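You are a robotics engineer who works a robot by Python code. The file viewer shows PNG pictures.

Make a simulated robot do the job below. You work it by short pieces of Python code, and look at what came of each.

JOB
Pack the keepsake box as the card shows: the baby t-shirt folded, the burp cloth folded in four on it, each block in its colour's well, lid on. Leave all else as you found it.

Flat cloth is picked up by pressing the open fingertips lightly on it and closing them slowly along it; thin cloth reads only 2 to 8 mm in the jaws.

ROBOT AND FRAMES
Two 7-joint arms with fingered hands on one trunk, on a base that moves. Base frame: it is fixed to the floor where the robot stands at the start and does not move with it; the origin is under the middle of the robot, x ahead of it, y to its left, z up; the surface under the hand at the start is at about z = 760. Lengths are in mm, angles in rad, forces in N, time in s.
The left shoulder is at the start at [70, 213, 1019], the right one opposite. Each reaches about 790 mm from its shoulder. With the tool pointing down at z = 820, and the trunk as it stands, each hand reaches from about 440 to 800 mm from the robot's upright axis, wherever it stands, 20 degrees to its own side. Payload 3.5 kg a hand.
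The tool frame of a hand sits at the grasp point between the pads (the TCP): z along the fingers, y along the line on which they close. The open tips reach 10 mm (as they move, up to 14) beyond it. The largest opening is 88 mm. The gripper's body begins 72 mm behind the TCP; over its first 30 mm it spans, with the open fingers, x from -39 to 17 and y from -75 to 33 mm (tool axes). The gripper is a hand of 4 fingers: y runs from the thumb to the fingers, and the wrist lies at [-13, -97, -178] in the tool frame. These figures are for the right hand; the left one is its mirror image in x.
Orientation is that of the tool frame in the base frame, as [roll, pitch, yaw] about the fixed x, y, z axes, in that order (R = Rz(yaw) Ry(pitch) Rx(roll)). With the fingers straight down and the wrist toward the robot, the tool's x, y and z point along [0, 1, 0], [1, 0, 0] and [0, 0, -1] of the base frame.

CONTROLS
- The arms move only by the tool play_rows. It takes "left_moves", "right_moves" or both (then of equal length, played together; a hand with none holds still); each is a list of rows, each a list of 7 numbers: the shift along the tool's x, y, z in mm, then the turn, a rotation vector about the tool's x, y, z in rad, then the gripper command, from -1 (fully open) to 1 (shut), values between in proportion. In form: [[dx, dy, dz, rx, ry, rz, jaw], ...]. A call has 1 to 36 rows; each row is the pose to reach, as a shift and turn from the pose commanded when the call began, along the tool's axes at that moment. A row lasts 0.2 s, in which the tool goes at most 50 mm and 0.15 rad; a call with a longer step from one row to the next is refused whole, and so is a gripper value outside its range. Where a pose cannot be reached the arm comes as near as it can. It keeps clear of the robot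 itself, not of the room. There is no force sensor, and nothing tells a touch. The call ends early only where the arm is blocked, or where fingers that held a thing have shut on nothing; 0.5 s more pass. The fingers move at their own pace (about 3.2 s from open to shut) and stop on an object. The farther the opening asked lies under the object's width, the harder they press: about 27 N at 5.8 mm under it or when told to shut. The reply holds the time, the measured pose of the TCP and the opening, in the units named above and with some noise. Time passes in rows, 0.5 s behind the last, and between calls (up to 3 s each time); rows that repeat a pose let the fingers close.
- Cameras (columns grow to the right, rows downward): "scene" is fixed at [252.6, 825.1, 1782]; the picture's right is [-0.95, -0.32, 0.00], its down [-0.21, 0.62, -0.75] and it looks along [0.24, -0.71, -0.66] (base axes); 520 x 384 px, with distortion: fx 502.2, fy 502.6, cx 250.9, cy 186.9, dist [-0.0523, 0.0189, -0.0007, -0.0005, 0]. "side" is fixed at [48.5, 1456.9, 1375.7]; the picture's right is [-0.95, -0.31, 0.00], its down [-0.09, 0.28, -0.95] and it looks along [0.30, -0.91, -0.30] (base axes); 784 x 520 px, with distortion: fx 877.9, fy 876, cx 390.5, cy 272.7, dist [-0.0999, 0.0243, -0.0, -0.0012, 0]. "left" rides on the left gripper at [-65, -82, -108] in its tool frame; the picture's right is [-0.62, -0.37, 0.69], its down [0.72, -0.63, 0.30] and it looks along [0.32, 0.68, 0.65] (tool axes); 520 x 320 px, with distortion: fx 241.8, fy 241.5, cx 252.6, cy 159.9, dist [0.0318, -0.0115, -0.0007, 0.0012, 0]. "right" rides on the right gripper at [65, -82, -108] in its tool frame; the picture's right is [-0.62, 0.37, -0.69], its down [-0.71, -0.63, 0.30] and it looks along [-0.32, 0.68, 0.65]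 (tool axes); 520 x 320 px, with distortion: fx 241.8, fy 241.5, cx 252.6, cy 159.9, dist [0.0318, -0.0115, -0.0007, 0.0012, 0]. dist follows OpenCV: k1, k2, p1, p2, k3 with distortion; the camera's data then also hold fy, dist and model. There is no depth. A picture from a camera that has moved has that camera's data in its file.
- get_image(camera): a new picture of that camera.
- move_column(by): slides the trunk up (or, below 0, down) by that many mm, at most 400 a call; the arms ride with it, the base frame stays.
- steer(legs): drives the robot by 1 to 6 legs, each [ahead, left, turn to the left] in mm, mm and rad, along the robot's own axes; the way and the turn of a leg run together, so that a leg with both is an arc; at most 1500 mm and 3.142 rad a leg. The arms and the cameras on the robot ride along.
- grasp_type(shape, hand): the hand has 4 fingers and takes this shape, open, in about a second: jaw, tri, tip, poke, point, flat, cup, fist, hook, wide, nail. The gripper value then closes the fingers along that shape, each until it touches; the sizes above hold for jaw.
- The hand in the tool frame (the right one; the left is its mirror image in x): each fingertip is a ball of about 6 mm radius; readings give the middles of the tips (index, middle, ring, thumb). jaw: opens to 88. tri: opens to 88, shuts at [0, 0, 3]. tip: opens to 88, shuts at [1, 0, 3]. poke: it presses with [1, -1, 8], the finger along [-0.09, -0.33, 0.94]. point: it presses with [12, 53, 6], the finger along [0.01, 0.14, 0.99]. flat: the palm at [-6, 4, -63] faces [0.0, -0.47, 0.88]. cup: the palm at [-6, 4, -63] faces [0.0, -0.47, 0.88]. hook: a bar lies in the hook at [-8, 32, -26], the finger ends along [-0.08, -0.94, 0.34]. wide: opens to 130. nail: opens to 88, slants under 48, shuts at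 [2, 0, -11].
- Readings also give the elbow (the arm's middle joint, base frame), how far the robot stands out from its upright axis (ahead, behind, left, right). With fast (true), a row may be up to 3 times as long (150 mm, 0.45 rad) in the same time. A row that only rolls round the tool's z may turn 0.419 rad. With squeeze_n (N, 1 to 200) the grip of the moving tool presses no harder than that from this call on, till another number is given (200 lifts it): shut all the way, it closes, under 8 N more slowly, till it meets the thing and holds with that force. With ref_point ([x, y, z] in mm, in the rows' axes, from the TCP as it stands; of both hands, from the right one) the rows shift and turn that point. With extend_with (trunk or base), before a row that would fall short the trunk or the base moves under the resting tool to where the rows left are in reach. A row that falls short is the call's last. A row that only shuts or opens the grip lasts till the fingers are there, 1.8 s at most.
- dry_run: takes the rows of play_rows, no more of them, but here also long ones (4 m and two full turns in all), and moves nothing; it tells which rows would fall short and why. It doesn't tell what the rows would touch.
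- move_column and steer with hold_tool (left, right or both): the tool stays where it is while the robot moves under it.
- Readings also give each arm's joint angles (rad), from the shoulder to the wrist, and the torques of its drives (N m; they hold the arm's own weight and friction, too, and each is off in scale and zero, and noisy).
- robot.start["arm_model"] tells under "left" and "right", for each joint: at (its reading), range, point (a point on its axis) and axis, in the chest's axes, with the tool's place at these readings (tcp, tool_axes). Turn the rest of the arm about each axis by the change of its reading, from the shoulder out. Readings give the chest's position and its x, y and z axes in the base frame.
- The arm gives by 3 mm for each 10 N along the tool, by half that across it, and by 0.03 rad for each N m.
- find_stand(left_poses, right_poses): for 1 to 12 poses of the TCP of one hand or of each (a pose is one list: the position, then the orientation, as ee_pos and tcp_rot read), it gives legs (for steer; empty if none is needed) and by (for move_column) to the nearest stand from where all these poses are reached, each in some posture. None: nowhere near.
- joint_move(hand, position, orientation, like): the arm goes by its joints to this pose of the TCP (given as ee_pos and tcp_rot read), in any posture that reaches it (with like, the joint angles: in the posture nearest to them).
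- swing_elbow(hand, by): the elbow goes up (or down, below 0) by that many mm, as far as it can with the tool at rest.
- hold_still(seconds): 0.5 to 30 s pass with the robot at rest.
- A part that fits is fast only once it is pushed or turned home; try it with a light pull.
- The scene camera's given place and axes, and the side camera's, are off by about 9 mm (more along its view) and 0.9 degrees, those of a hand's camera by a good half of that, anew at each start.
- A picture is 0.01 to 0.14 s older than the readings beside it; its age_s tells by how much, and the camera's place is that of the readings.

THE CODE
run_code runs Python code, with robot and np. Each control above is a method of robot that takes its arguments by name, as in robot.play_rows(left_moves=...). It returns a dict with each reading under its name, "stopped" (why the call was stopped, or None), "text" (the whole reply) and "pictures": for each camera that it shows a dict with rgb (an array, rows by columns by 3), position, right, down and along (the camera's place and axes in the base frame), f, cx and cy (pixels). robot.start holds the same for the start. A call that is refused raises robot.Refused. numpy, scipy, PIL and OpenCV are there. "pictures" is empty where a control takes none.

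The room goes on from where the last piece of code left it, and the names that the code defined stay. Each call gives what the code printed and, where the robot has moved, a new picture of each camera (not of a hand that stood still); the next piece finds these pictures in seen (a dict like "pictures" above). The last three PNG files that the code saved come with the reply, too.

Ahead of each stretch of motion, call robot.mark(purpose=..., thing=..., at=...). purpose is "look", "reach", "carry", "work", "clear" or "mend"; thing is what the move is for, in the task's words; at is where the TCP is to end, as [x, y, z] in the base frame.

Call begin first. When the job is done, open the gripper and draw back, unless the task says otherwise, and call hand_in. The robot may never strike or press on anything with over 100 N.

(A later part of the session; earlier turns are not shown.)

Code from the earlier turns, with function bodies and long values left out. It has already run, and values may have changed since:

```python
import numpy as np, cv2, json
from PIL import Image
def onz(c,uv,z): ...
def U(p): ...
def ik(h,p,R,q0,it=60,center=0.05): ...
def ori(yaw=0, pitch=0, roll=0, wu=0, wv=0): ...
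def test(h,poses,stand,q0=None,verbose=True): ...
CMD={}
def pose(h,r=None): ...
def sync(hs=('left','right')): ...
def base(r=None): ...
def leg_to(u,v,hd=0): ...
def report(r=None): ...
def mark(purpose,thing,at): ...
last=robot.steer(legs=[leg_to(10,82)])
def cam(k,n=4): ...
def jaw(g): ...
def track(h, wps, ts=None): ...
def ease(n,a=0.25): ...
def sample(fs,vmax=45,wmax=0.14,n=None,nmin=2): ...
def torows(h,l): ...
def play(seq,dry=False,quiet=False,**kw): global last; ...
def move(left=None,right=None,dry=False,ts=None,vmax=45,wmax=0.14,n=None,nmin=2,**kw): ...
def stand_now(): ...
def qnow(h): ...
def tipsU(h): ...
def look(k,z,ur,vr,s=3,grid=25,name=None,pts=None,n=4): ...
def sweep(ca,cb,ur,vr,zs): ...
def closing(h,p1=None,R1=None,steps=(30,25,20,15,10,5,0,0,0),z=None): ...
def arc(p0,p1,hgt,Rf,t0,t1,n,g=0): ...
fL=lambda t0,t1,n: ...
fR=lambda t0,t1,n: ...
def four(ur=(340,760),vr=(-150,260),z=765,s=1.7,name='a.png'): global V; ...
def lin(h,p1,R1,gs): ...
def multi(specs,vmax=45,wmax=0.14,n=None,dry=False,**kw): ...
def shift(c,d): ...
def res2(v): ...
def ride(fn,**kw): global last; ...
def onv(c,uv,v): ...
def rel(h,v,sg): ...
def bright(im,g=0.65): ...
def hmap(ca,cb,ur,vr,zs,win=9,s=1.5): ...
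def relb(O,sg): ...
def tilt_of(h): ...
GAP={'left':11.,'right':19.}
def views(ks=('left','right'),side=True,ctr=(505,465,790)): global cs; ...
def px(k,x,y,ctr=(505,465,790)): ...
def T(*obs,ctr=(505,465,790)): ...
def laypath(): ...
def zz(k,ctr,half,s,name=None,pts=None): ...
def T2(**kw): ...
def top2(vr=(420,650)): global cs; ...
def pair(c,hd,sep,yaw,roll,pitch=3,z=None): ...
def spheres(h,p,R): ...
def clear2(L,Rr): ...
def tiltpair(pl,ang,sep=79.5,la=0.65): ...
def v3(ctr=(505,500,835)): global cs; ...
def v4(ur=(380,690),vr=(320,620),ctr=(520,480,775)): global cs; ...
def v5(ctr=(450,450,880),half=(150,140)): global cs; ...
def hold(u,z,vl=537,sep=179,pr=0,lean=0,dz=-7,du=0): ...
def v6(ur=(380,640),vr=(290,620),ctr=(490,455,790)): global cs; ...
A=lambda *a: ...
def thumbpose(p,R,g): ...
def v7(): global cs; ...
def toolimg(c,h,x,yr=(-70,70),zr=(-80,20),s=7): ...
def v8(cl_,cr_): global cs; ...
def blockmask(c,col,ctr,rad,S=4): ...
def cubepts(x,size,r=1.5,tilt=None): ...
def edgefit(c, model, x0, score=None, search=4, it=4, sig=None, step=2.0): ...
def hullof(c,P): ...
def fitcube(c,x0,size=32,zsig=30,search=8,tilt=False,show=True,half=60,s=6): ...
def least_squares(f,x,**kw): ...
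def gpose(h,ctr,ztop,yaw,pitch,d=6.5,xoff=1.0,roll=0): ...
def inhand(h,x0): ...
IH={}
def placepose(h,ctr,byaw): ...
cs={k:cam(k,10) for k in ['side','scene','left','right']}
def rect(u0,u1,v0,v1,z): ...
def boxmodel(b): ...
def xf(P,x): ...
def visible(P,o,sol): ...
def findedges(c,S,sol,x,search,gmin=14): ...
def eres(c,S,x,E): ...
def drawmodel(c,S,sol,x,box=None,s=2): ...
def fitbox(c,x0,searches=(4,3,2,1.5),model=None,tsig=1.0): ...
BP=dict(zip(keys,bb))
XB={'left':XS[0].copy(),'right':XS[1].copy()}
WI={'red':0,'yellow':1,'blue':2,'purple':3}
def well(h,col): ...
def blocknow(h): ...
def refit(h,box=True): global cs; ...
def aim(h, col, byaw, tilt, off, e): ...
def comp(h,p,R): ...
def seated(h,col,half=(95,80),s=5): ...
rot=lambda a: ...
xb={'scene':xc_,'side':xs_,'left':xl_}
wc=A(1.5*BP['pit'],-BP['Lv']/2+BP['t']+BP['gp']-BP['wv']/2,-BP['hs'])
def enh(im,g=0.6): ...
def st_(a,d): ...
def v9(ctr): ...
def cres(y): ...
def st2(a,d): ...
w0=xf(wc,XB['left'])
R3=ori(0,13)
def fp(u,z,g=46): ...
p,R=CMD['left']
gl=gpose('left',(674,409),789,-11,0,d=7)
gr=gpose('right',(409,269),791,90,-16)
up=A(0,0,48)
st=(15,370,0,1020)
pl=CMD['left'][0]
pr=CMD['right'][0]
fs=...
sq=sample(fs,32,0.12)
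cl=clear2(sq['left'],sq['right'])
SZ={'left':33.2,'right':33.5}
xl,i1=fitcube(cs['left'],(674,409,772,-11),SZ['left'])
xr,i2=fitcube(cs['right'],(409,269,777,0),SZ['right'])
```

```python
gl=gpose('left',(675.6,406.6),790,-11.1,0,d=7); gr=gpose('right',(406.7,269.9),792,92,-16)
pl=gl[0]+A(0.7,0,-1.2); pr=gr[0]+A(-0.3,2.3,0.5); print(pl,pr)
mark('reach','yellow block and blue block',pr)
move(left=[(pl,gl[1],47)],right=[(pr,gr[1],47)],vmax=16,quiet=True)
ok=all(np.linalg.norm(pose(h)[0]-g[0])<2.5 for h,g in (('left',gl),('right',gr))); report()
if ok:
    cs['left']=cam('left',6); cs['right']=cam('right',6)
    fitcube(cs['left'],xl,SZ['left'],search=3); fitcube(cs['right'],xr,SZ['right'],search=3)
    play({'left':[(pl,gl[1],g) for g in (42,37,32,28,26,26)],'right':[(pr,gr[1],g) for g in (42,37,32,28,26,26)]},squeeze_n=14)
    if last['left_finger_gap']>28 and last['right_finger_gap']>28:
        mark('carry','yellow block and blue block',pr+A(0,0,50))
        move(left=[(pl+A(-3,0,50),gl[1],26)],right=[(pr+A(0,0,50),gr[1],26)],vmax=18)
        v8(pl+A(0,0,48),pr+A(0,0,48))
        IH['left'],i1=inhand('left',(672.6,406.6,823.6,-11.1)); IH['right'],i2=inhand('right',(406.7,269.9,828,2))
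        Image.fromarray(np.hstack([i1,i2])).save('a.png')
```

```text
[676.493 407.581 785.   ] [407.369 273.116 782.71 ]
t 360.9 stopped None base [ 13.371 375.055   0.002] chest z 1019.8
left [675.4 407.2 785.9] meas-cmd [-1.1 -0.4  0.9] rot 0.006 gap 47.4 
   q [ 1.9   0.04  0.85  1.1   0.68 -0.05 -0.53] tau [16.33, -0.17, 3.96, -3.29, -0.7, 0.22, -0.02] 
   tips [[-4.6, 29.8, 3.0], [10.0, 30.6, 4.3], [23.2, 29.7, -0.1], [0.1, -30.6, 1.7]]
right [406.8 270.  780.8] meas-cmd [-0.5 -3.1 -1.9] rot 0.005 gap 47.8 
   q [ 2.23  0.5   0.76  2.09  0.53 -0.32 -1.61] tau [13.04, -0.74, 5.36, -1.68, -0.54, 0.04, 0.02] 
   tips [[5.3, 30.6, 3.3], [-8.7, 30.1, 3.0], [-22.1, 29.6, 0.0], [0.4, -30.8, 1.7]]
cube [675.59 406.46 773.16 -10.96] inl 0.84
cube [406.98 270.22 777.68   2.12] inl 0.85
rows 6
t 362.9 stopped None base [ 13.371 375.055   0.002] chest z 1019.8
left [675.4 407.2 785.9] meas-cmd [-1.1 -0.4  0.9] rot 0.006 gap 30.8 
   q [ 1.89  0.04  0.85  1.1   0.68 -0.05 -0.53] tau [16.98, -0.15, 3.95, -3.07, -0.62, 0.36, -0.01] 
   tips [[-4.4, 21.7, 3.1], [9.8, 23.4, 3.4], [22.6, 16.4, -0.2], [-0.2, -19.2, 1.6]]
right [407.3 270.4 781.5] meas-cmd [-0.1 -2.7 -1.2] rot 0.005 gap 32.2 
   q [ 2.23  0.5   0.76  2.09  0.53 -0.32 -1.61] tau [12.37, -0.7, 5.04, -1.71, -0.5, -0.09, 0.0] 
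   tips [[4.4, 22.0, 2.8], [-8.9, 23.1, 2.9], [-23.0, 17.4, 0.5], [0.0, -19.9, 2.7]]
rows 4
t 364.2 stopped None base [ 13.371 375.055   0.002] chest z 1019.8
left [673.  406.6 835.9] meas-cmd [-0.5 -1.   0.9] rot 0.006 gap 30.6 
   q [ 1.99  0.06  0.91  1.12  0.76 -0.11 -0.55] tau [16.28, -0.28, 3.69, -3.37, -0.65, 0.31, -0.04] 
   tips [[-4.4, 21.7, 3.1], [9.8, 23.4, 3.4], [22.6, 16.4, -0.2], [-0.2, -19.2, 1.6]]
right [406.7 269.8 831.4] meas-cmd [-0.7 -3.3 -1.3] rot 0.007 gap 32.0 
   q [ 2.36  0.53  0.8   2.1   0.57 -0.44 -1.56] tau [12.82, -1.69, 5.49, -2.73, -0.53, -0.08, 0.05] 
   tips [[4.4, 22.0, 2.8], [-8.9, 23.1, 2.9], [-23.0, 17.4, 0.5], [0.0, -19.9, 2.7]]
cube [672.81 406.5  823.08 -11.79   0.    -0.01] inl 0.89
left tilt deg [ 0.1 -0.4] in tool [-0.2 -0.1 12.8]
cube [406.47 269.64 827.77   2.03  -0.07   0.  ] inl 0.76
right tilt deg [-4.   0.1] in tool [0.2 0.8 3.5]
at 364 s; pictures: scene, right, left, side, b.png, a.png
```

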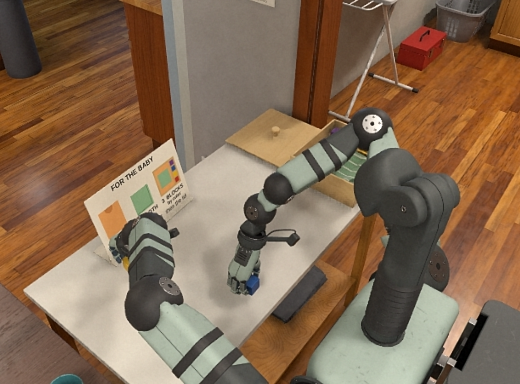

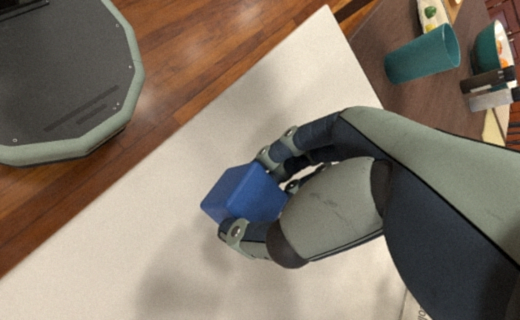

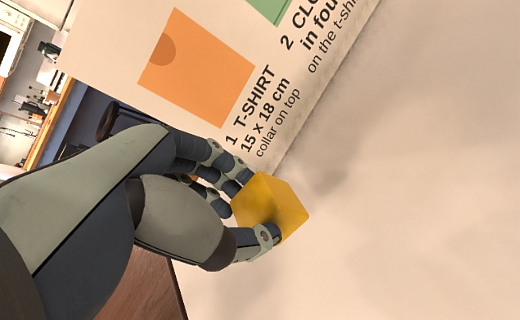

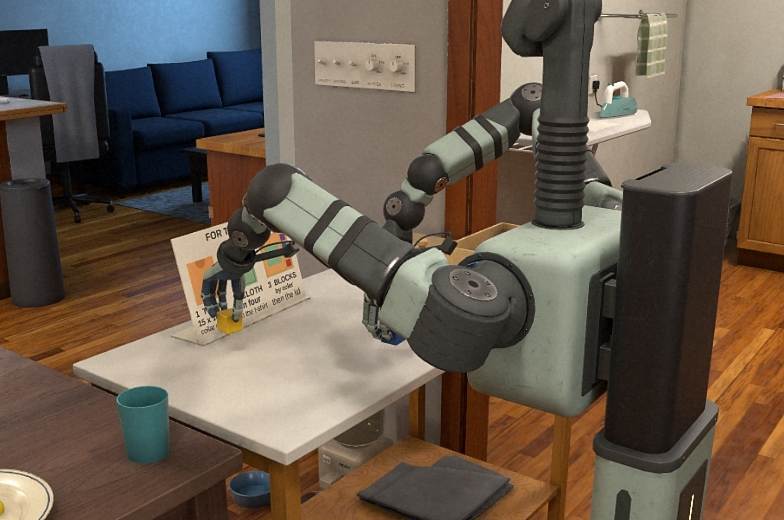

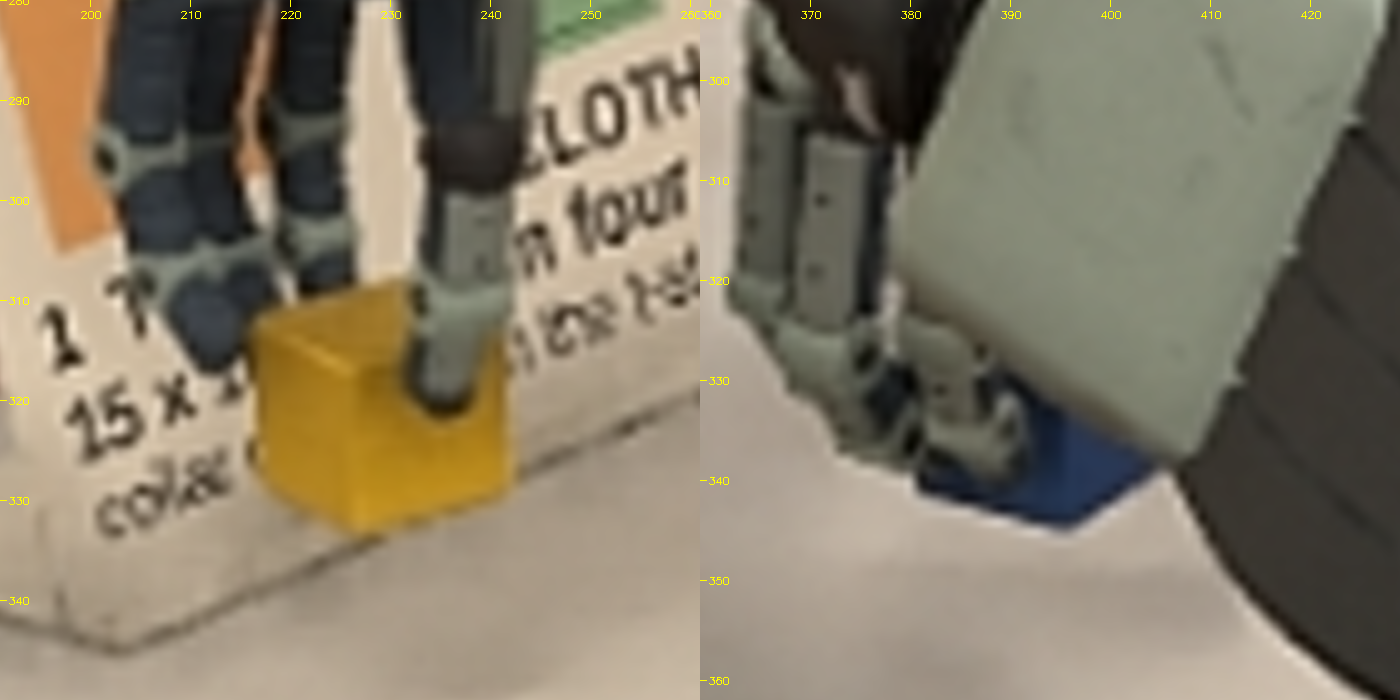

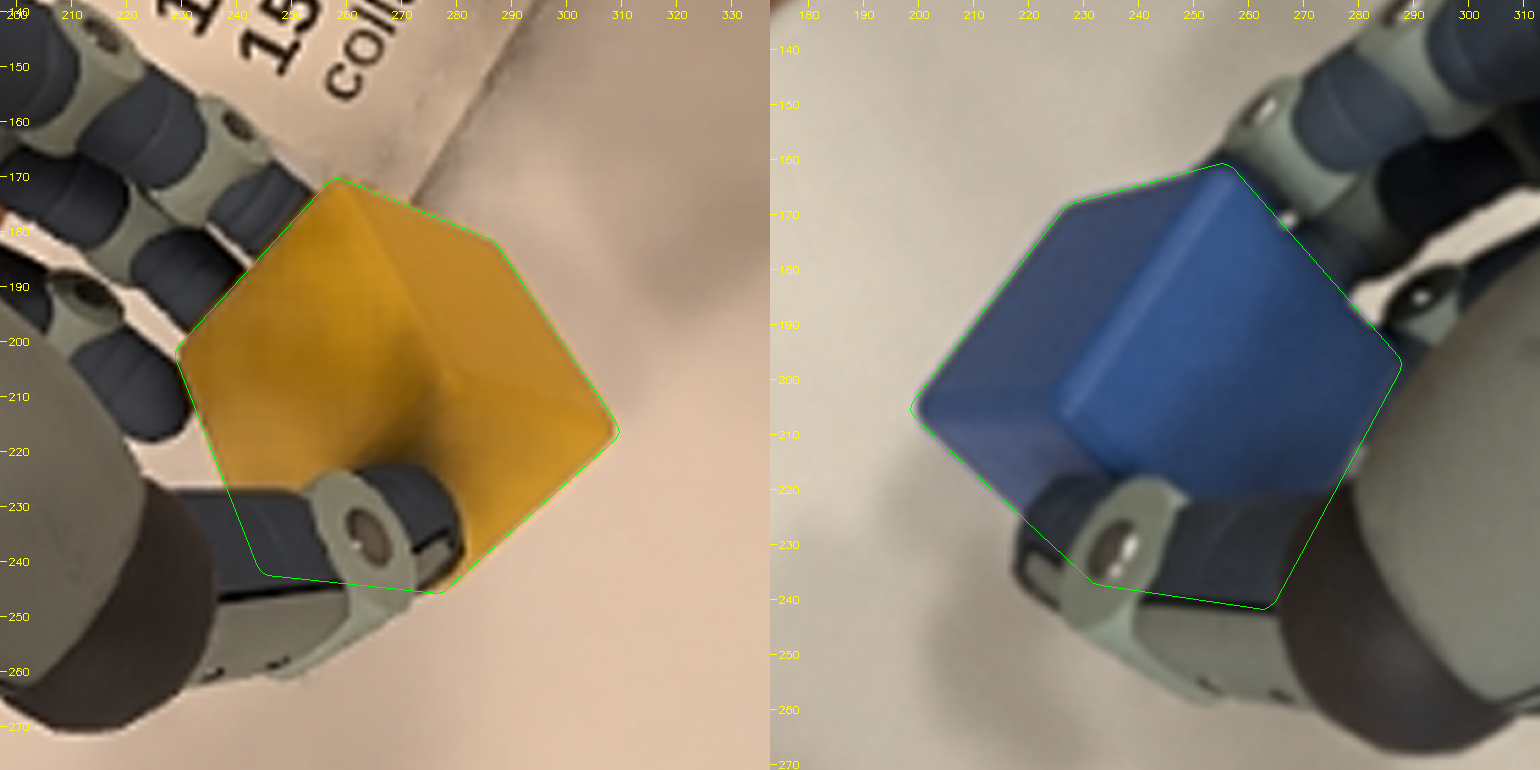

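```python
report()
```

```text
t 364.2 stopped None base [ 13.371 375.055   0.002] chest z 1019.8
left [673.  406.6 835.9] meas-cmd [-0.5 -1.   0.9] rot 0.006 gap 30.6 
   q [ 1.99  0.06  0.91  1.12  0.76 -0.11 -0.55] tau [16.28, -0.28, 3.69, -3.37, -0.65, 0.31, -0.04] 
   tips [[-4.4, 21.7, 3.1], [9.8, 23.4, 3.4], [22.6, 16.4, -0.2], [-0.2, -19.2, 1.6]]
right [406.7 269.8 831.4] meas-cmd [-0.7 -3.3 -1.3] rot 0.007 gap 32.0 
   q [ 2.36  0.53  0.8   2.1   0.57 -0.44 -1.56] tau [12.82, -1.69, 5.49, -2.73, -0.53, -0.08, 0.05] 
   tips [[4.4, 22.0, 2.8], [-8.9, 23.1, 2.9], [-23.0, 17.4, 0.5], [0.0, -19.9, 2.7]]
at 364 s; pictures: none, as the robot has not moved
```

```python
cs={k:cam(k,4) for k in ['side','scene','left','right']}
Image.fromarray(cv2.resize(cs['scene']['rgb'],None,fx=2.5,fy=2.5,interpolation=cv2.INTER_CUBIC)).save('a.png')
Image.fromarray(cv2.resize(cs['side']['rgb'],None,fx=1.7,fy=1.7,interpolation=cv2.INTER_CUBIC)).save('b.png')
Image.fromarray(np.vstack([cv2.resize(cs[k]['rgb'],None,fx=1.8,fy=1.8,interpolation=cv2.INTER_CUBIC) for k in ('left','right')])).save('c.png')
print(CMD,GAP)
print(WI,BP,XB,xb,SZ)
for h,col,args in (('right','blue',((-6,0,0),(0,0.5),-12)),('left','yellow',((0,0,0),(0,0),-12))):
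    p,R=aim(h,col,0,*args); print(h,p.round(1),R.round(2))
    for bv in (-340,-370,-400):
        print(bv); test(h,[(p+A(0,0,60),R),(p,R),(p-A(0,0,20),R)],(13,bv,0,1020),qnow(h))
```

```text
{'left': (array([673.493, 407.581, 835.   ]), array([[ 0.193,  0.981,  0.   ],
       [ 0.981, -0.193,  0.   ],
       [ 0.   ,  0.   , -1.   ]])), 'right': (array([407.369, 273.116, 832.71 ]), array([[-0.999, -0.034,  0.01 ],
       [-0.035,  0.961, -0.275],
       [-0.   , -0.276, -0.961]]))} {'left': 26.0, 'right': 26.0}
{'red': 0, 'yellow': 1, 'blue': 2, 'purple': 3} {'Lu': np.float64(231.40839508098748), 'Lv': np.float64(262.66227828548466), 't': np.float64(5.5822052580953185), 'H': np.float64(85.17671348089581), 'hp': np.float64(38.65120042956688), 'pw': np.float64(7.459809571257274), 'gp': np.float64(45.73305633773548), 'w': np.float64(36.396318920619635), 'wv': np.float64(36.63746571637753), 'pit': np.float64(53.97824038199795), 'hs': np.float64(39.656577793939974), 'hf': np.float64(51.411749373302506), 'pl': np.float64(34.01199272093777)} {'left': array([ 487.786, -306.002,  841.189,   -0.102,    0.059,    0.039]), 'right': array([ 485.8  , -312.15 ,  844.401,   -0.358,   -1.281,    0.531])} {'scene': array([ 487.879, -308.409,  840.529,   -0.012,    0.004,    0.402]), 'side': array([ 488.364, -308.279,  840.155,    0.155,    0.434,   -0.013]), 'left': array([ 487.635, -306.035,  841.487,   -0.26 ,    0.108,    0.008])} {'left': 33.2, 'right': 33.5}
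right [ 512.2 -408.6  838. ] [[-1.    0.01  0.  ]
 [ 0.01  0.95 -0.31]
 [-0.01 -0.31 -0.95]]
-340
right [ 512. -409.  898.] err 0.0 0.000 q [ 2.31  0.24  0.8   1.51  0.6  -0.82 -1.62] marg 0.64 j2 elbow [ 309. -602. 1203.]
right [ 512. -409.  838.] err 0.0 0.000 q [ 2.2   0.24  0.78  1.55  0.55 -0.68 -1.63] marg 0.64 j2 elbow [ 327. -604. 1176.]
right [ 512. -409.  818.] err 0.0 0.000 q [ 2.16  0.24  0.77  1.55  0.53 -0.64 -1.63] marg 0.64 j2 elbow [ 334. -603. 1166.]
-370
right [ 512. -409.  898.] err 0.0 0.000 q [ 2.29  0.17  0.84  1.46  0.6  -0.82 -1.57] marg 0.57 j2 elbow [ 314. -611. 1201.]
right [ 512. -409.  838.] err 0.0 0.000 q [ 2.18  0.17  0.81  1.5   0.55 -0.68 -1.58] marg 0.58 j2 elbow [ 333. -613. 1173.]
right [ 512. -409.  818.] err 0.0 0.000 q [ 2.14  0.17  0.81  1.51  0.54 -0.64 -1.59] marg 0.57 j2 elbow [ 339. -612. 1162.]
-400
right [ 512. -409.  898.] err 0.0 0.000 q [ 2.27  0.1   0.86  1.41  0.59 -0.82 -1.53] marg 0.50 j2 elbow [ 319. -619. 1197.]
right [ 512. -409.  838.] err 0.0 0.000 q [ 2.16  0.1   0.85  1.45  0.56 -0.69 -1.54] marg 0.50 j2 elbow [ 337. -621. 1169.]
right [ 512. -409.  818.] err 0.0 0.000 q [ 2.11  0.1   0.84  1.45  0.55 -0.64 -1.55] marg 0.50 j2 elbow [ 343. -620. 1158.]
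left [ 460.8 -404.1  842.9] [[-0.01  1.   -0.01]
 [ 1.    0.01  0.  ]
 [ 0.   -0.01 -1.  ]]
-340
left [ 461. -404.  903.] err 0.0 0.000 q [ 2.43 -0.14  1.14  1.79  1.08 -0.13  0.35] marg 0.26 j2 elbow [ 277. -194. 1232.]
left [ 461. -404.  843.] err 0.0 0.000 q [ 2.27 -0.18  1.11  1.81  1.11  0.04  0.4 ] marg 0.23 j2 elbow [ 307. -204. 1195.]
left [ 461. -404.  823.] err 0.0 0.000 q [ 2.21 -0.19  1.1   1.81  1.13  0.1   0.41] marg 0.22 j2 elbow [ 317. -206. 1180.]
-370
left [ 461. -404.  903.] err 0.0 0.000 q [ 2.46 -0.06  1.1   1.9   1.05 -0.1   0.36] marg 0.35 j2 elbow [ 275. -199. 1240.]
left [ 461. -404.  843.] err 0.0 0.000 q [ 2.31 -0.1   1.06  1.92  1.05  0.07  0.42] marg 0.30 j2 elbow [ 304. -212. 1207.]
left [ 461. -404.  823.] err 0.0 0.000 q [ 2.25 -0.11  1.05  1.92  1.07  0.12  0.43] marg 0.29 j2 elbow [ 315. -215. 1192.]
-400
left [ 461. -404.  903.] err 0.0 0.000 q [ 2.48  0.03  1.07  1.99  1.03 -0.07  0.34] marg 0.43 j2 elbow [ 273. -202. 1245.]
left [ 461. -404.  843.] err 0.0 0.000 q [ 2.34 -0.02  1.01  2.01  1.01  0.1   0.41] marg 0.38 j2 elbow [ 302. -218. 1215.]
left [ 461. -404.  823.] err 0.0 0.000 q [ 2.28 -0.04  1.    2.01  1.02  0.16  0.42] marg 0.36 j2 elbow [ 312. -222. 1201.]
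at 364 s; pictures: a.png, b.png, c.png
```

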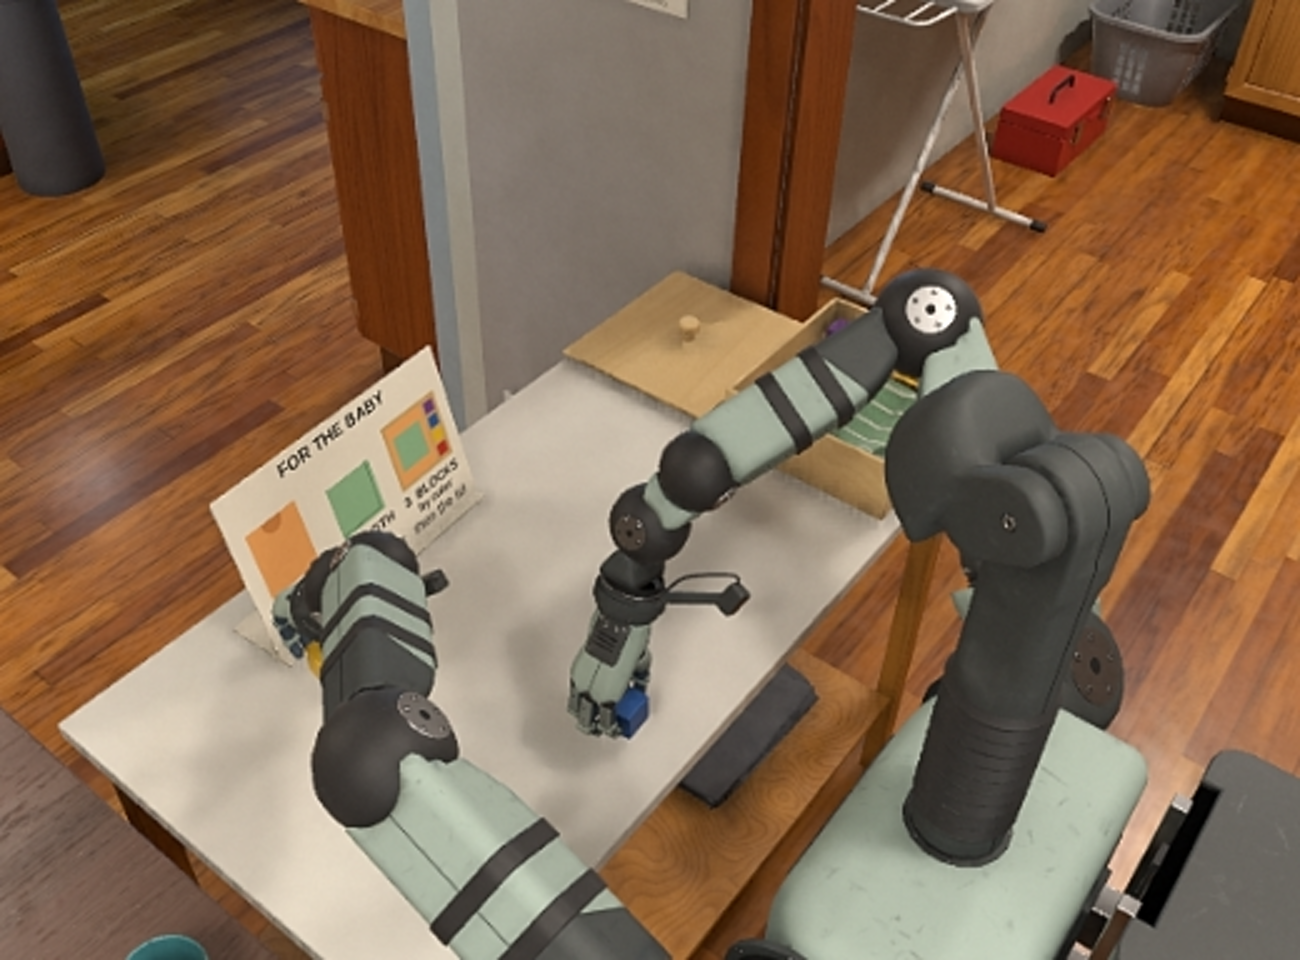

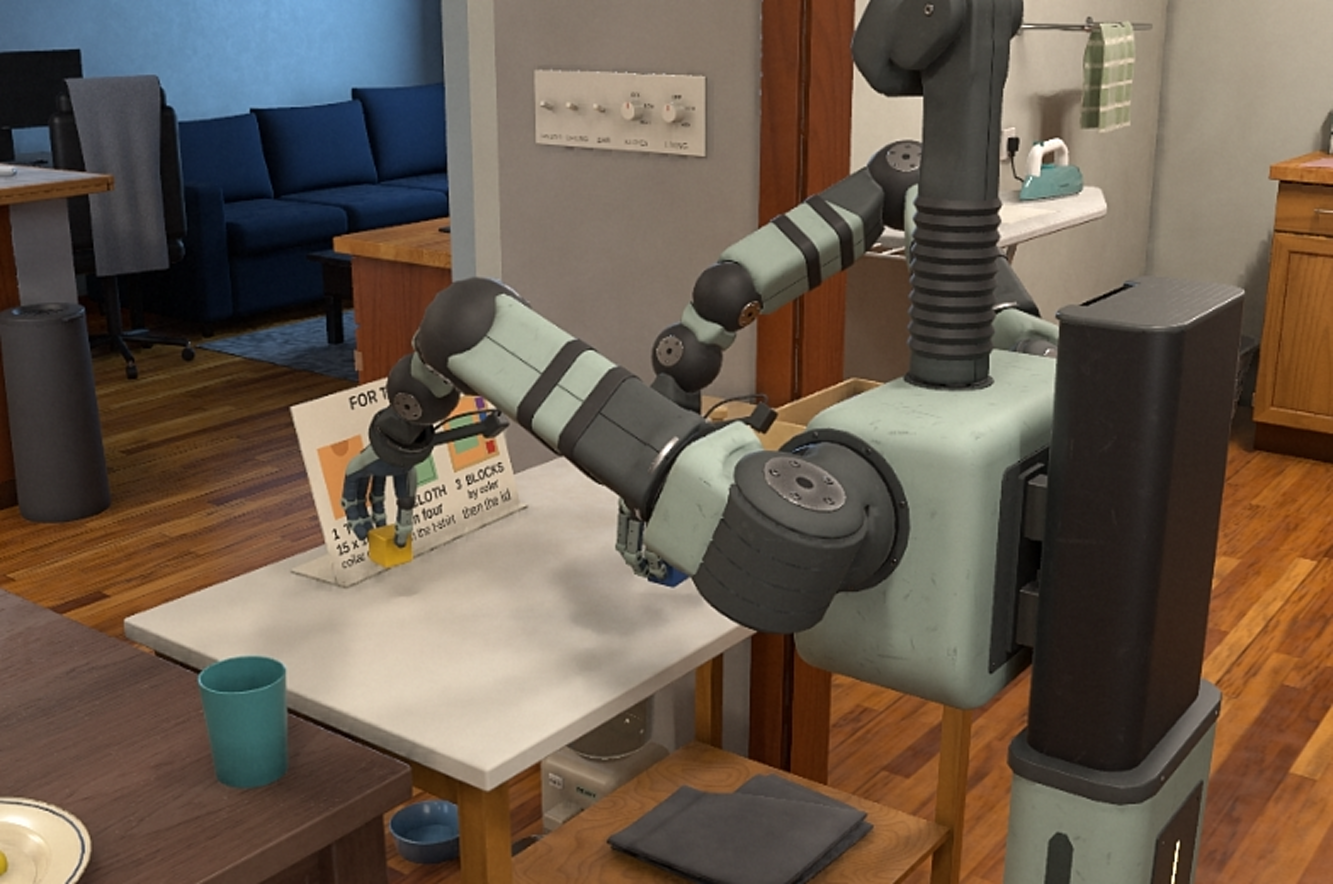

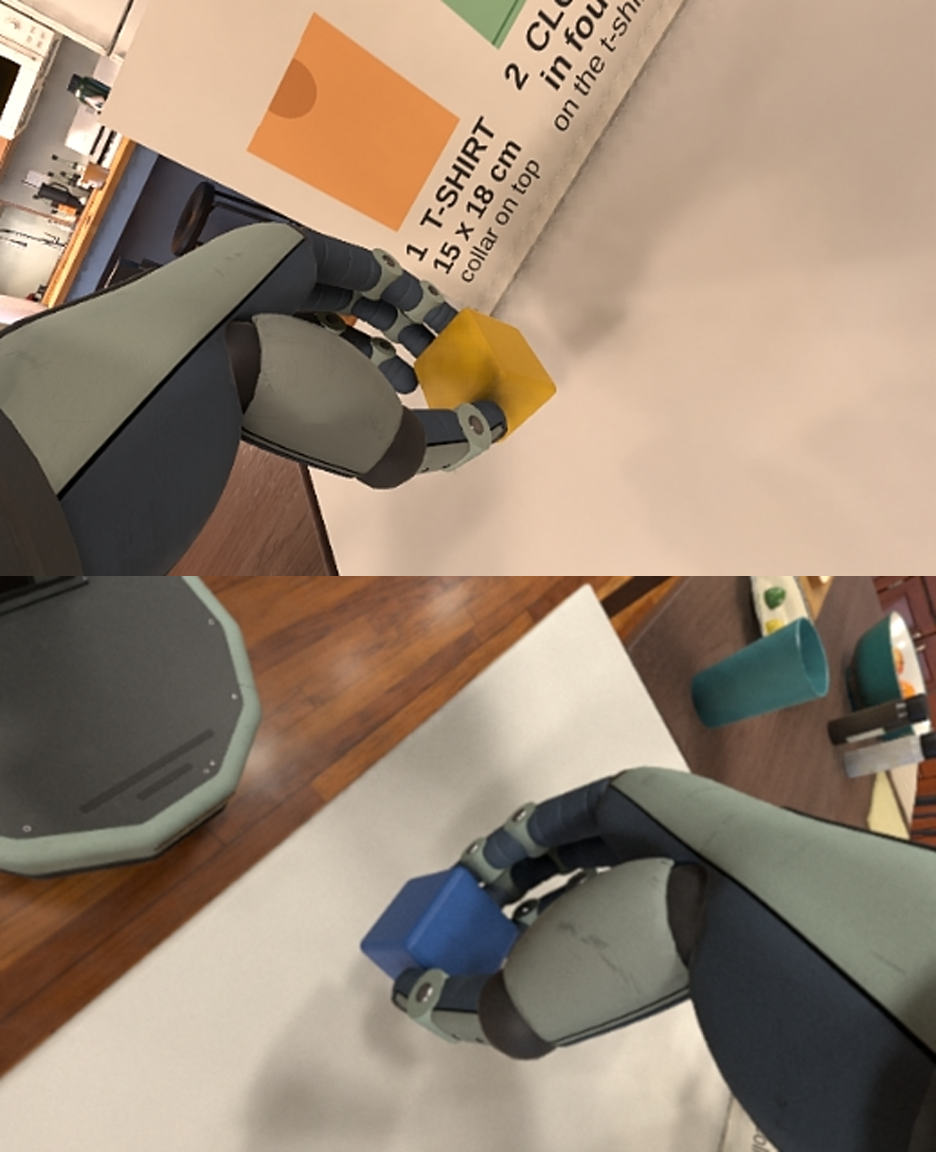

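```python
pY,RY=aim('left','yellow',0,(0,0,0),(0,0),9); pB,RB=aim('right','blue',0,(-6,0,0),(0,0.5),2)
for bu in (30,50,70):
    for bv in (-360,-420,-480):
        st=(bu,bv,0,1020)
        print(bu,bv,'Y %.2f'%test('left',[(pY+A(0,0,70),RY),(pY,RY)],st,qnow('left'),False),
          'B %.2f'%test('right',[(pB+A(0,0,70),RB),(pB,RB)],st,qnow('right'),False),
          'knob', ['%.2f'%test('left',[(A(754,-314,880),ori(y,p)),(A(754,-314,785),ori(y,p))],st,qnow('left'),False) for y,p in ((0,0),(0,10),(0,20),(-20,0),(-20,10))],
          'set', ['%.2f'%test('left',[(A(488,-308,900),ori(y,p)),(A(488,-308,865),ori(y,p))],st,qnow('left'),False) for y,p in ((0,0),(0,10),(0,20),(-20,0),(-20,10))])
```

```text
30 -360 Y 0.25 B 0.63 knob ['0.12', '0.32', '0.44', '0.23', '0.46'] set ['0.39', '0.28', '0.19', '0.37', '0.24']
30 -420 Y 0.39 B 0.48 knob ['0.30', '0.49', '0.60', '0.40', '0.61'] set ['0.30', '0.17', '0.08', '0.30', '0.17']
30 -480 Y 0.25 B 0.31 knob ['0.46', '0.64', '0.74', '0.54', '0.73'] set ['0.25', '0.12', '-0.05', '0.28', '0.16']
50 -360 Y 0.23 B 0.63 knob ['0.21', '0.39', '0.48', '0.34', '0.53'] set ['0.32', '0.21', '0.12', '0.29', '0.17']
50 -420 Y 0.32 B 0.52 knob ['0.41', '0.56', '0.64', '0.50', '0.67'] set ['0.22', '0.10', '-0.12', '0.22', '0.10']
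50 -480 Y 0.18 B 0.35 knob ['0.56', '0.70', '0.79', '0.63', '0.80'] set ['0.16', '0.04', '-0.38', '0.20', '0.08']
70 -360 Y 0.21 B 0.61 knob ['0.31', '0.44', '0.52', '0.43', '0.59'] set ['0.24', '0.14', '0.05', '0.22', '0.09']
70 -420 Y 0.25 B 0.54 knob ['0.49', '0.60', '0.67', '0.58', '0.73'] set ['0.14', '-0.05', '-0.42', '0.14', '-0.06']
70 -480 Y 0.10 B 0.38 knob ['0.63', '0.75', '0.83', '0.71', '0.86'] set ['0.08', '-0.30', '-0.74', '0.11', '-0.12']
at 364 s; pictures: none, as the robot has not moved
```

```python
st=(30,-400,0,1020)
for pk in (A(470,-560,895),A(470,-590,895),A(450,-570,895),A(440,-560,895)):
    print(pk,clear2([(pY+A(0,0,70),RY),(pY,RY)],[(pk,RB)]*2),test('right',[(pk,RB)],st,qnow('right'),True))
d=A(13.4-30,375+400,0)
fs={'left':track('left',[(pY+d+A(0,0,75),RY)]),'right':track('right',[(A(450,-570,895)+d,RB)])}
sq=sample(fs); print(clear2(sq['left'],sq['right'])); play(sq,dry=True)
print(U(onz(cs['scene'],np.array([[330,113],[350,120],[415,91]]),0)) if True else '')
```

```text
right [ 470. -560.  895.] err 0.0 0.000 q [ 2.46  0.57  0.76  1.86  0.72 -0.71 -1.75] marg 0.51 j1 elbow [ 277. -754. 1209.]
[ 470. -560.  895.] [61, 58] 0.5075271453061299
right [ 470. -590.  895.] err 0.0 0.000 q [ 2.49  0.62  0.7   1.86  0.74 -0.74 -1.83] marg 0.48 j1 elbow [ 266. -769. 1207.]
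[ 470. -590.  895.] [89, 73] 0.47654601785406125
right [ 450. -570.  895.] err 0.0 0.000 q [ 2.49  0.64  0.77  1.95  0.76 -0.69 -1.75] marg 0.48 j1 elbow [ 264. -772. 1207.]
[ 450. -570.  895.] [65, 45] 0.4767891239045432
right [ 440. -560.  895.] err 0.0 0.000 q [ 2.49  0.64  0.81  1.99  0.77 -0.66 -1.7 ] marg 0.48 j1 elbow [ 264. -773. 1206.]
[ 440. -560.  895.] [52, 31] 0.47924793063938864
[113, 82, 53, 36, 38, 56, 67]
every row is in reach
left fingertips at the last pose, as now bent (base frame): [[557.0, 198.0, 894.0], [563.0, 212.0, 894.0], [561.0, 226.0, 897.0], [520.0, 215.0, 895.0]]
right fingertips at the last pose, as now bent (base frame): [[476.0, 75.0, 884.0], [490.0, 71.0, 884.0], [502.0, 63.0, 888.0], [468.0, 36.0, 898.0]]
Traceback (most recent call last):
  File "code195", line 7, in <module>
    print(U(onz(cs['scene'],np.array([[330,113],[350,120],[415,91]]),0)) if True else '')
            ~~~^^^^^^^^^^^^^^^^^^^^^^^^^^^^^^^^^^^^^^^^^^^^^^^^^^^^^^^^
  File "code2", line 23, in onz
    p,d=ray(c,uv); return p+d*(z-p[2])/d[2]
        ~~~^^^^^^
  File "code2", line 20, in ray
    n=cv2.undistortPointsIter(np.array([[uv]],float),Kof(c),np.array(c['dist'],float),None,None,(3,50,1e-9))[0,0]
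      ~~~~~~~~~~~~~~~~~~~~~~~^^^^^^^^^^^^^^^^^^^^^^^^^^^^^^^^^^^^^^^^^^^^^^^^^^^^^^^^^^^^^^^^^^^^^^^^^^^^^^^
cv2.error: OpenCV(4.12.0) /io/opencv/modules/core/src/matrix_transform.cpp:181: error: (-215:Assertion failed) _src.dims() <= 2 && esz <= 32 in function 'transpose'
at 364 s; pictures: scene, side
```

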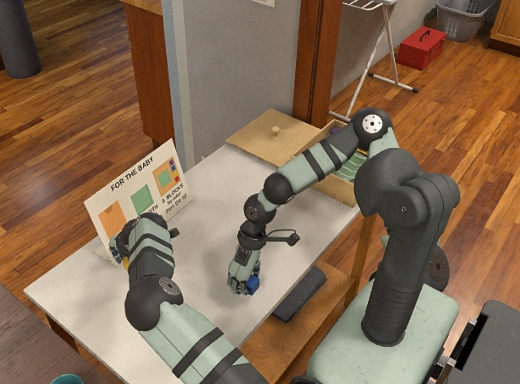

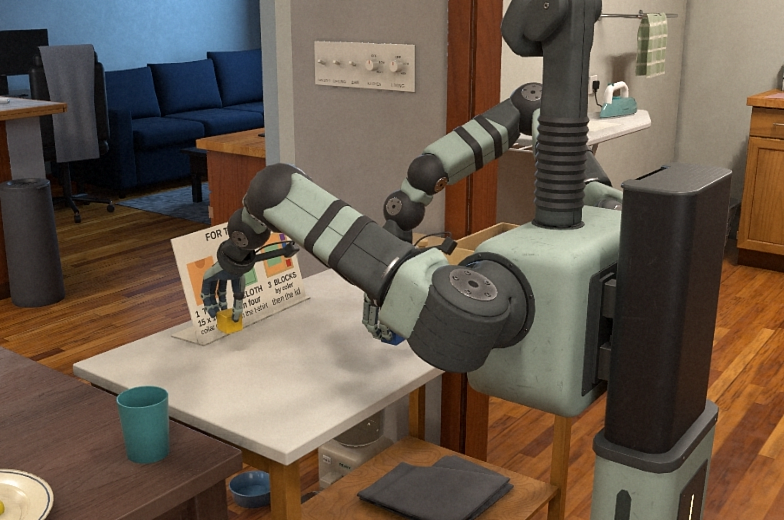

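```python
for px in ([330,113],[350,120],[415,91],[371,75]): print(U(onz(cs['scene'],px,0)).round())
for px in ([385,5],[395,0]): print(U(onz(cs['scene'],px,850)).round())
```

```text
[ 1216. -1636.     0.]
[ 1075. -1648.     0.]
[  900. -2259.     0.]
[ 1244. -2261.     0.]
[  908. -1443.   850.]
[  899. -1537.   850.]
at 364 s; pictures: none, as the robot has not moved
```

```python
mark('carry','yellow block and blue block to their wells',pY+A(0,0,70))
move(left=[(pY+d+A(0,0,70),RY)],right=[(A(475,-560,895)+d,RB)])
ride(robot.steer,legs=[leg_to(30,-400,0)])
cs={k:cam(k,6) for k in ['side','scene','left','right']}
Image.fromarray(cv2.resize(cs['left']['rgb'],None,fx=2.5,fy=2.5,interpolation=cv2.INTER_CUBIC)).save('a.png')
Image.fromarray(cv2.resize(cs['right']['rgb'],None,fx=2.5,fy=2.5,interpolation=cv2.INTER_CUBIC)).save('b.png')
```

```text
rows 7
t 366.8 stopped None base [ 13.371 375.055   0.002] chest z 1019.1
left [443.1 369.1 891.7] meas-cmd [-1.1 -1.8 -0.2] rot 0.005 gap 30.6 
   q [2.38 0.07 1.22 2.06 1.21 0.   0.4 ] tau [10.22, 2.45, 4.04, -2.83, 0.19, 0.43, -0.01] 
   tips [[-4.4, 21.7, 3.1], [9.8, 23.4, 3.4], [22.6, 16.4, -0.2], [-0.2, -19.2, 1.6]]
right [456.9 212.1 894.3] meas-cmd [-1.5 -2.9 -0.7] rot 0.006 gap 32.0 
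   q [ 2.49  0.56  0.73  1.87  0.69 -0.72 -1.73] tau [12.61, -1.84, 5.42, -3.17, -0.33, 0.04, 0.07] 
   tips [[4.4, 22.0, 2.8], [-8.9, 23.1, 2.9], [-23.0, 17.4, 0.5], [0.0, -19.9, 2.7]]
t 371.3 stopped None base [  28.667 -400.896    0.005] chest z 1019.3
left [ 458.8 -404.1  892. ] meas-cmd [-1.1 -1.8 -0.2] rot 0.005 gap 29.7 
   q [2.38 0.07 1.22 2.07 1.21 0.   0.4 ] tau [10.27, 1.43, 4.08, -3.17, 0.23, 0.34, -0.05] 
   tips [[-4.4, 21.7, 3.1], [9.8, 23.4, 3.4], [22.6, 16.4, -0.2], [-0.2, -19.2, 1.6]]
right [ 473.  -561.6  894. ] meas-cmd [-1.5 -2.9 -0.7] rot 0.006 gap 31.7 
   q [ 2.48  0.56  0.73  1.87  0.69 -0.72 -1.73] tau [12.68, -1.63, 4.94, -3.57, -0.39, -0.07, 0.01] 
   tips [[4.4, 22.0, 2.8], [-8.9, 23.1, 2.9], [-23.0, 17.4, 0.5], [1.3, -19.7, 1.4]]
at 371 s; pictures: scene, right, left, side, a.png, b.png
```

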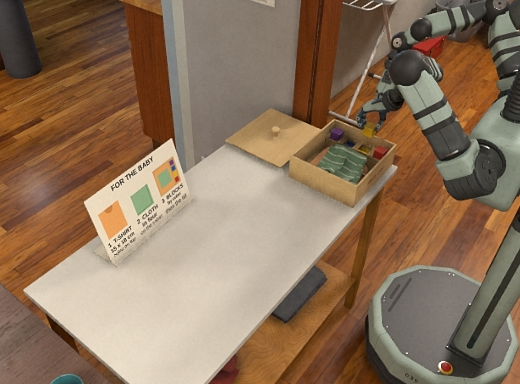

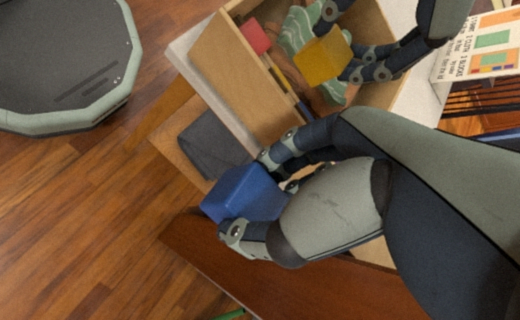

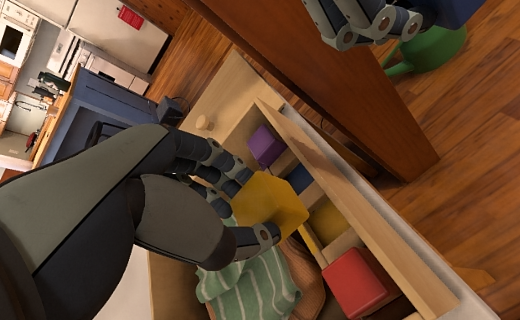

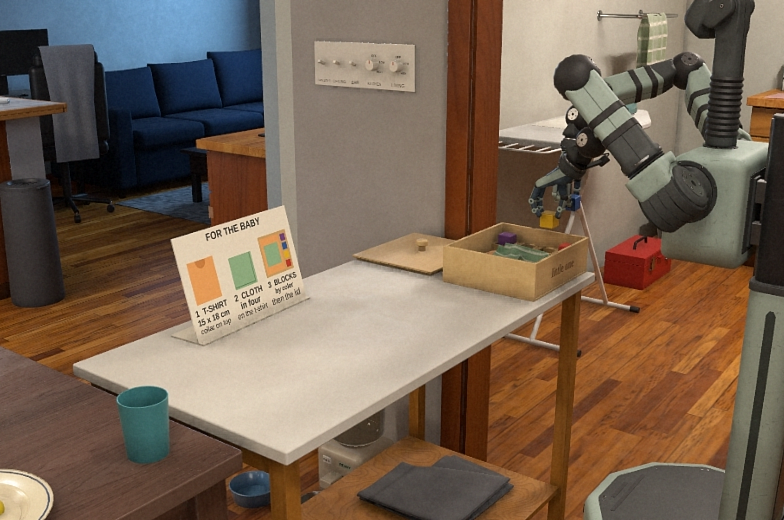

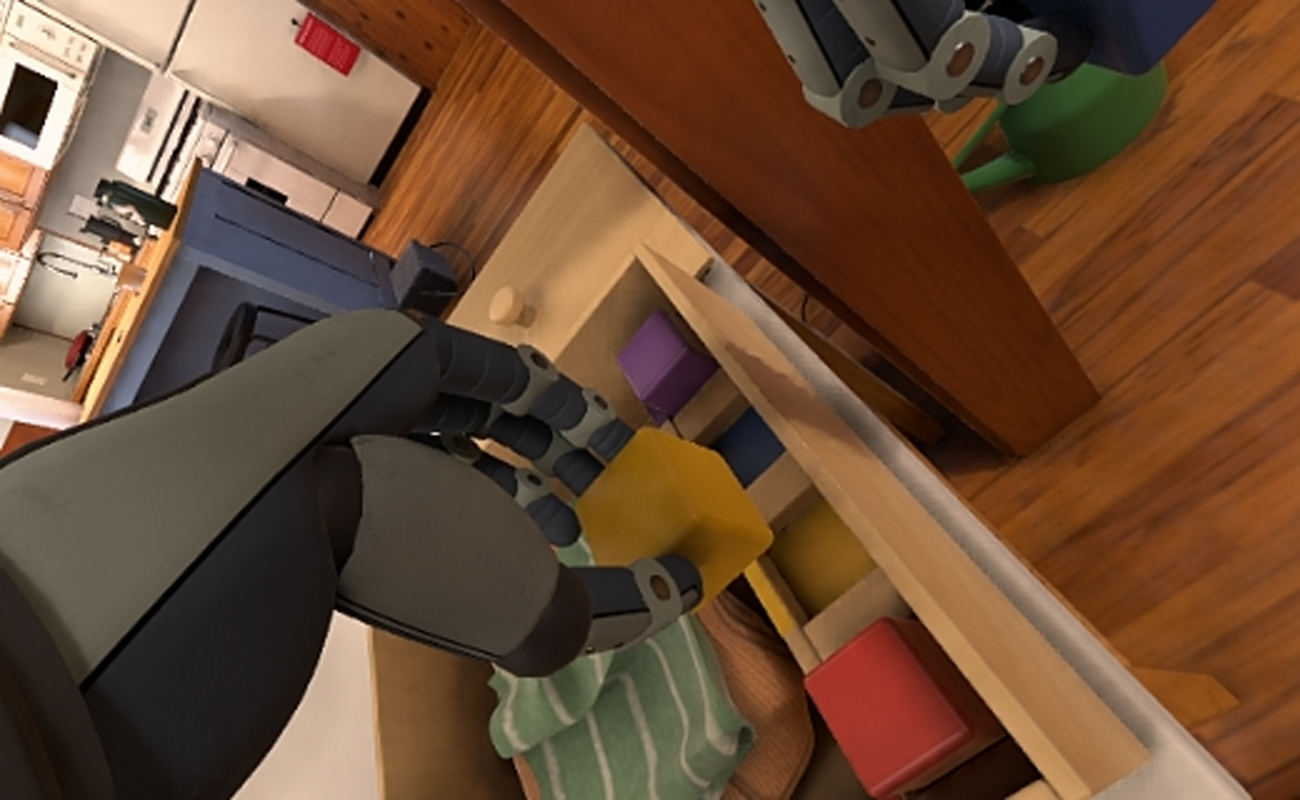

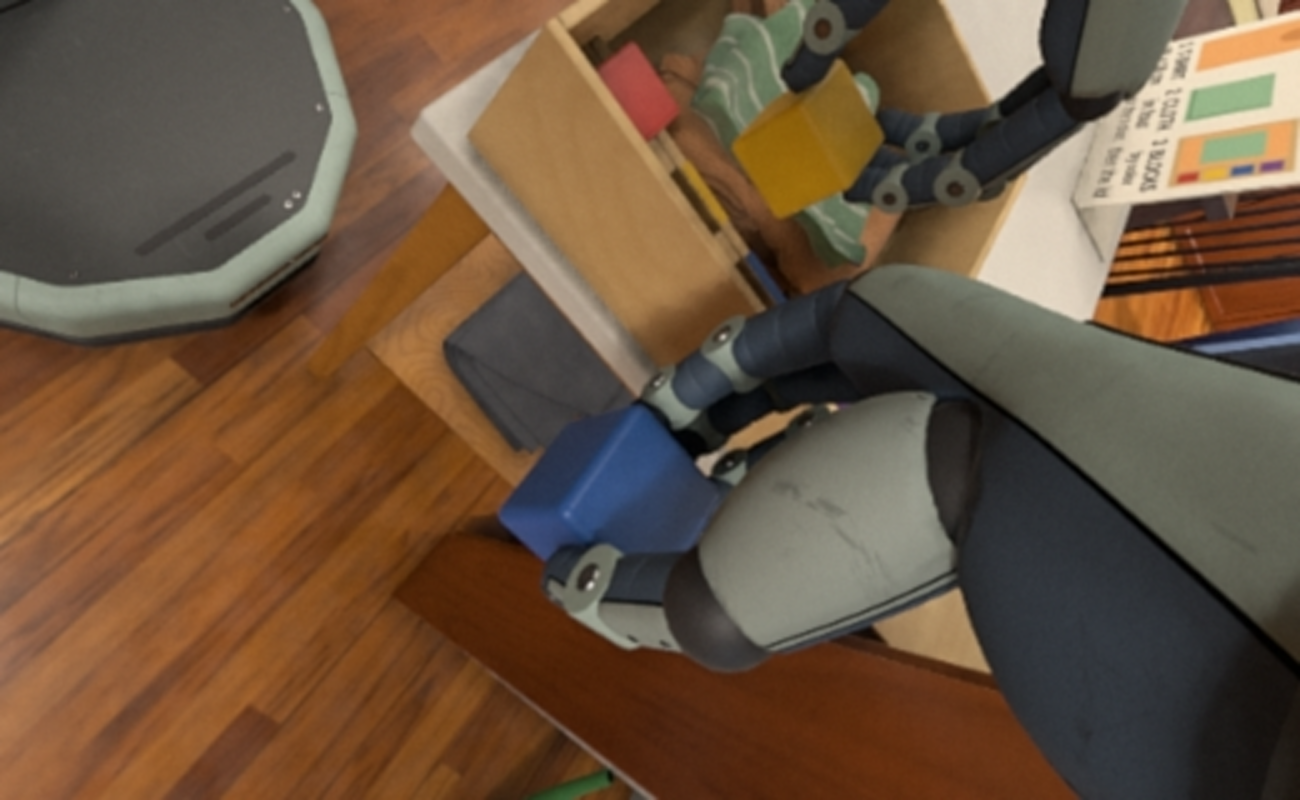

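```python
IH0={h:IH[h] for h in IH}; XB0={h:XB[h].copy() for h in XB}
cs['left']=cam('left',10); XB['left']=fitbox(cs['left'],XB['left'],(6,4,3,2),tsig=0.25)
im,bot=refit('left'); Image.fromarray(im).save('a.png'); print(XB['left'].round(2),well('left','yellow').round(1))
S,sol=boxmodel(BP)
Image.fromarray(drawmodel(cs['left'],S,sol,XB['left'],(200,60,480,320),4)).save('b.png')
cs['right']=cam('right',10); xr=fitbox(cs['right'],XB['right'],(6,4,3,2),tsig=0.25); print(xr.round(2))
cc=cs['right']; c,Rb,yaw=blocknow('left')
model=lambda x:hullof(cc,cubepts(x,SZ['left'],tilt=x[4:6]/100))
im=drawmodel(cc,S,sol,xr,(170,0,420,170),5)
cv2.polylines(im,[np.round((model(np.r_[c,yaw,0,0])-(170,0))*5).astype(np.int32)],True,(0,255,255),1)
Image.fromarray(im).save('c.png')
```

```text
box [ 488.25 -306.52  842.84   -0.04   -0.11    1.09] 427 inl 0.75
in hand [-0.2 -0.1 12.8] -> [-0.6  0.  12.6] inl 0.85
box [ 488.24 -306.46  842.58   -0.06   -0.18    0.85] 404 inl 0.82
block [ 458.8 -404.6  879.4] yaw -0.1 tilt [-1.  -0.2] bottom [ 458.8 -404.8  862.8]
[ 488.24 -306.46  842.58   -0.06   -0.18    0.85] [ 460.8 -404.8  803.3]
box [ 484.84 -310.97  843.52   -0.14   -0.88    0.28] 253 inl 0.79
[ 484.84 -310.97  843.52   -0.14   -0.88    0.28]
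at 371 s; pictures: a.png, b.png, c.png
```

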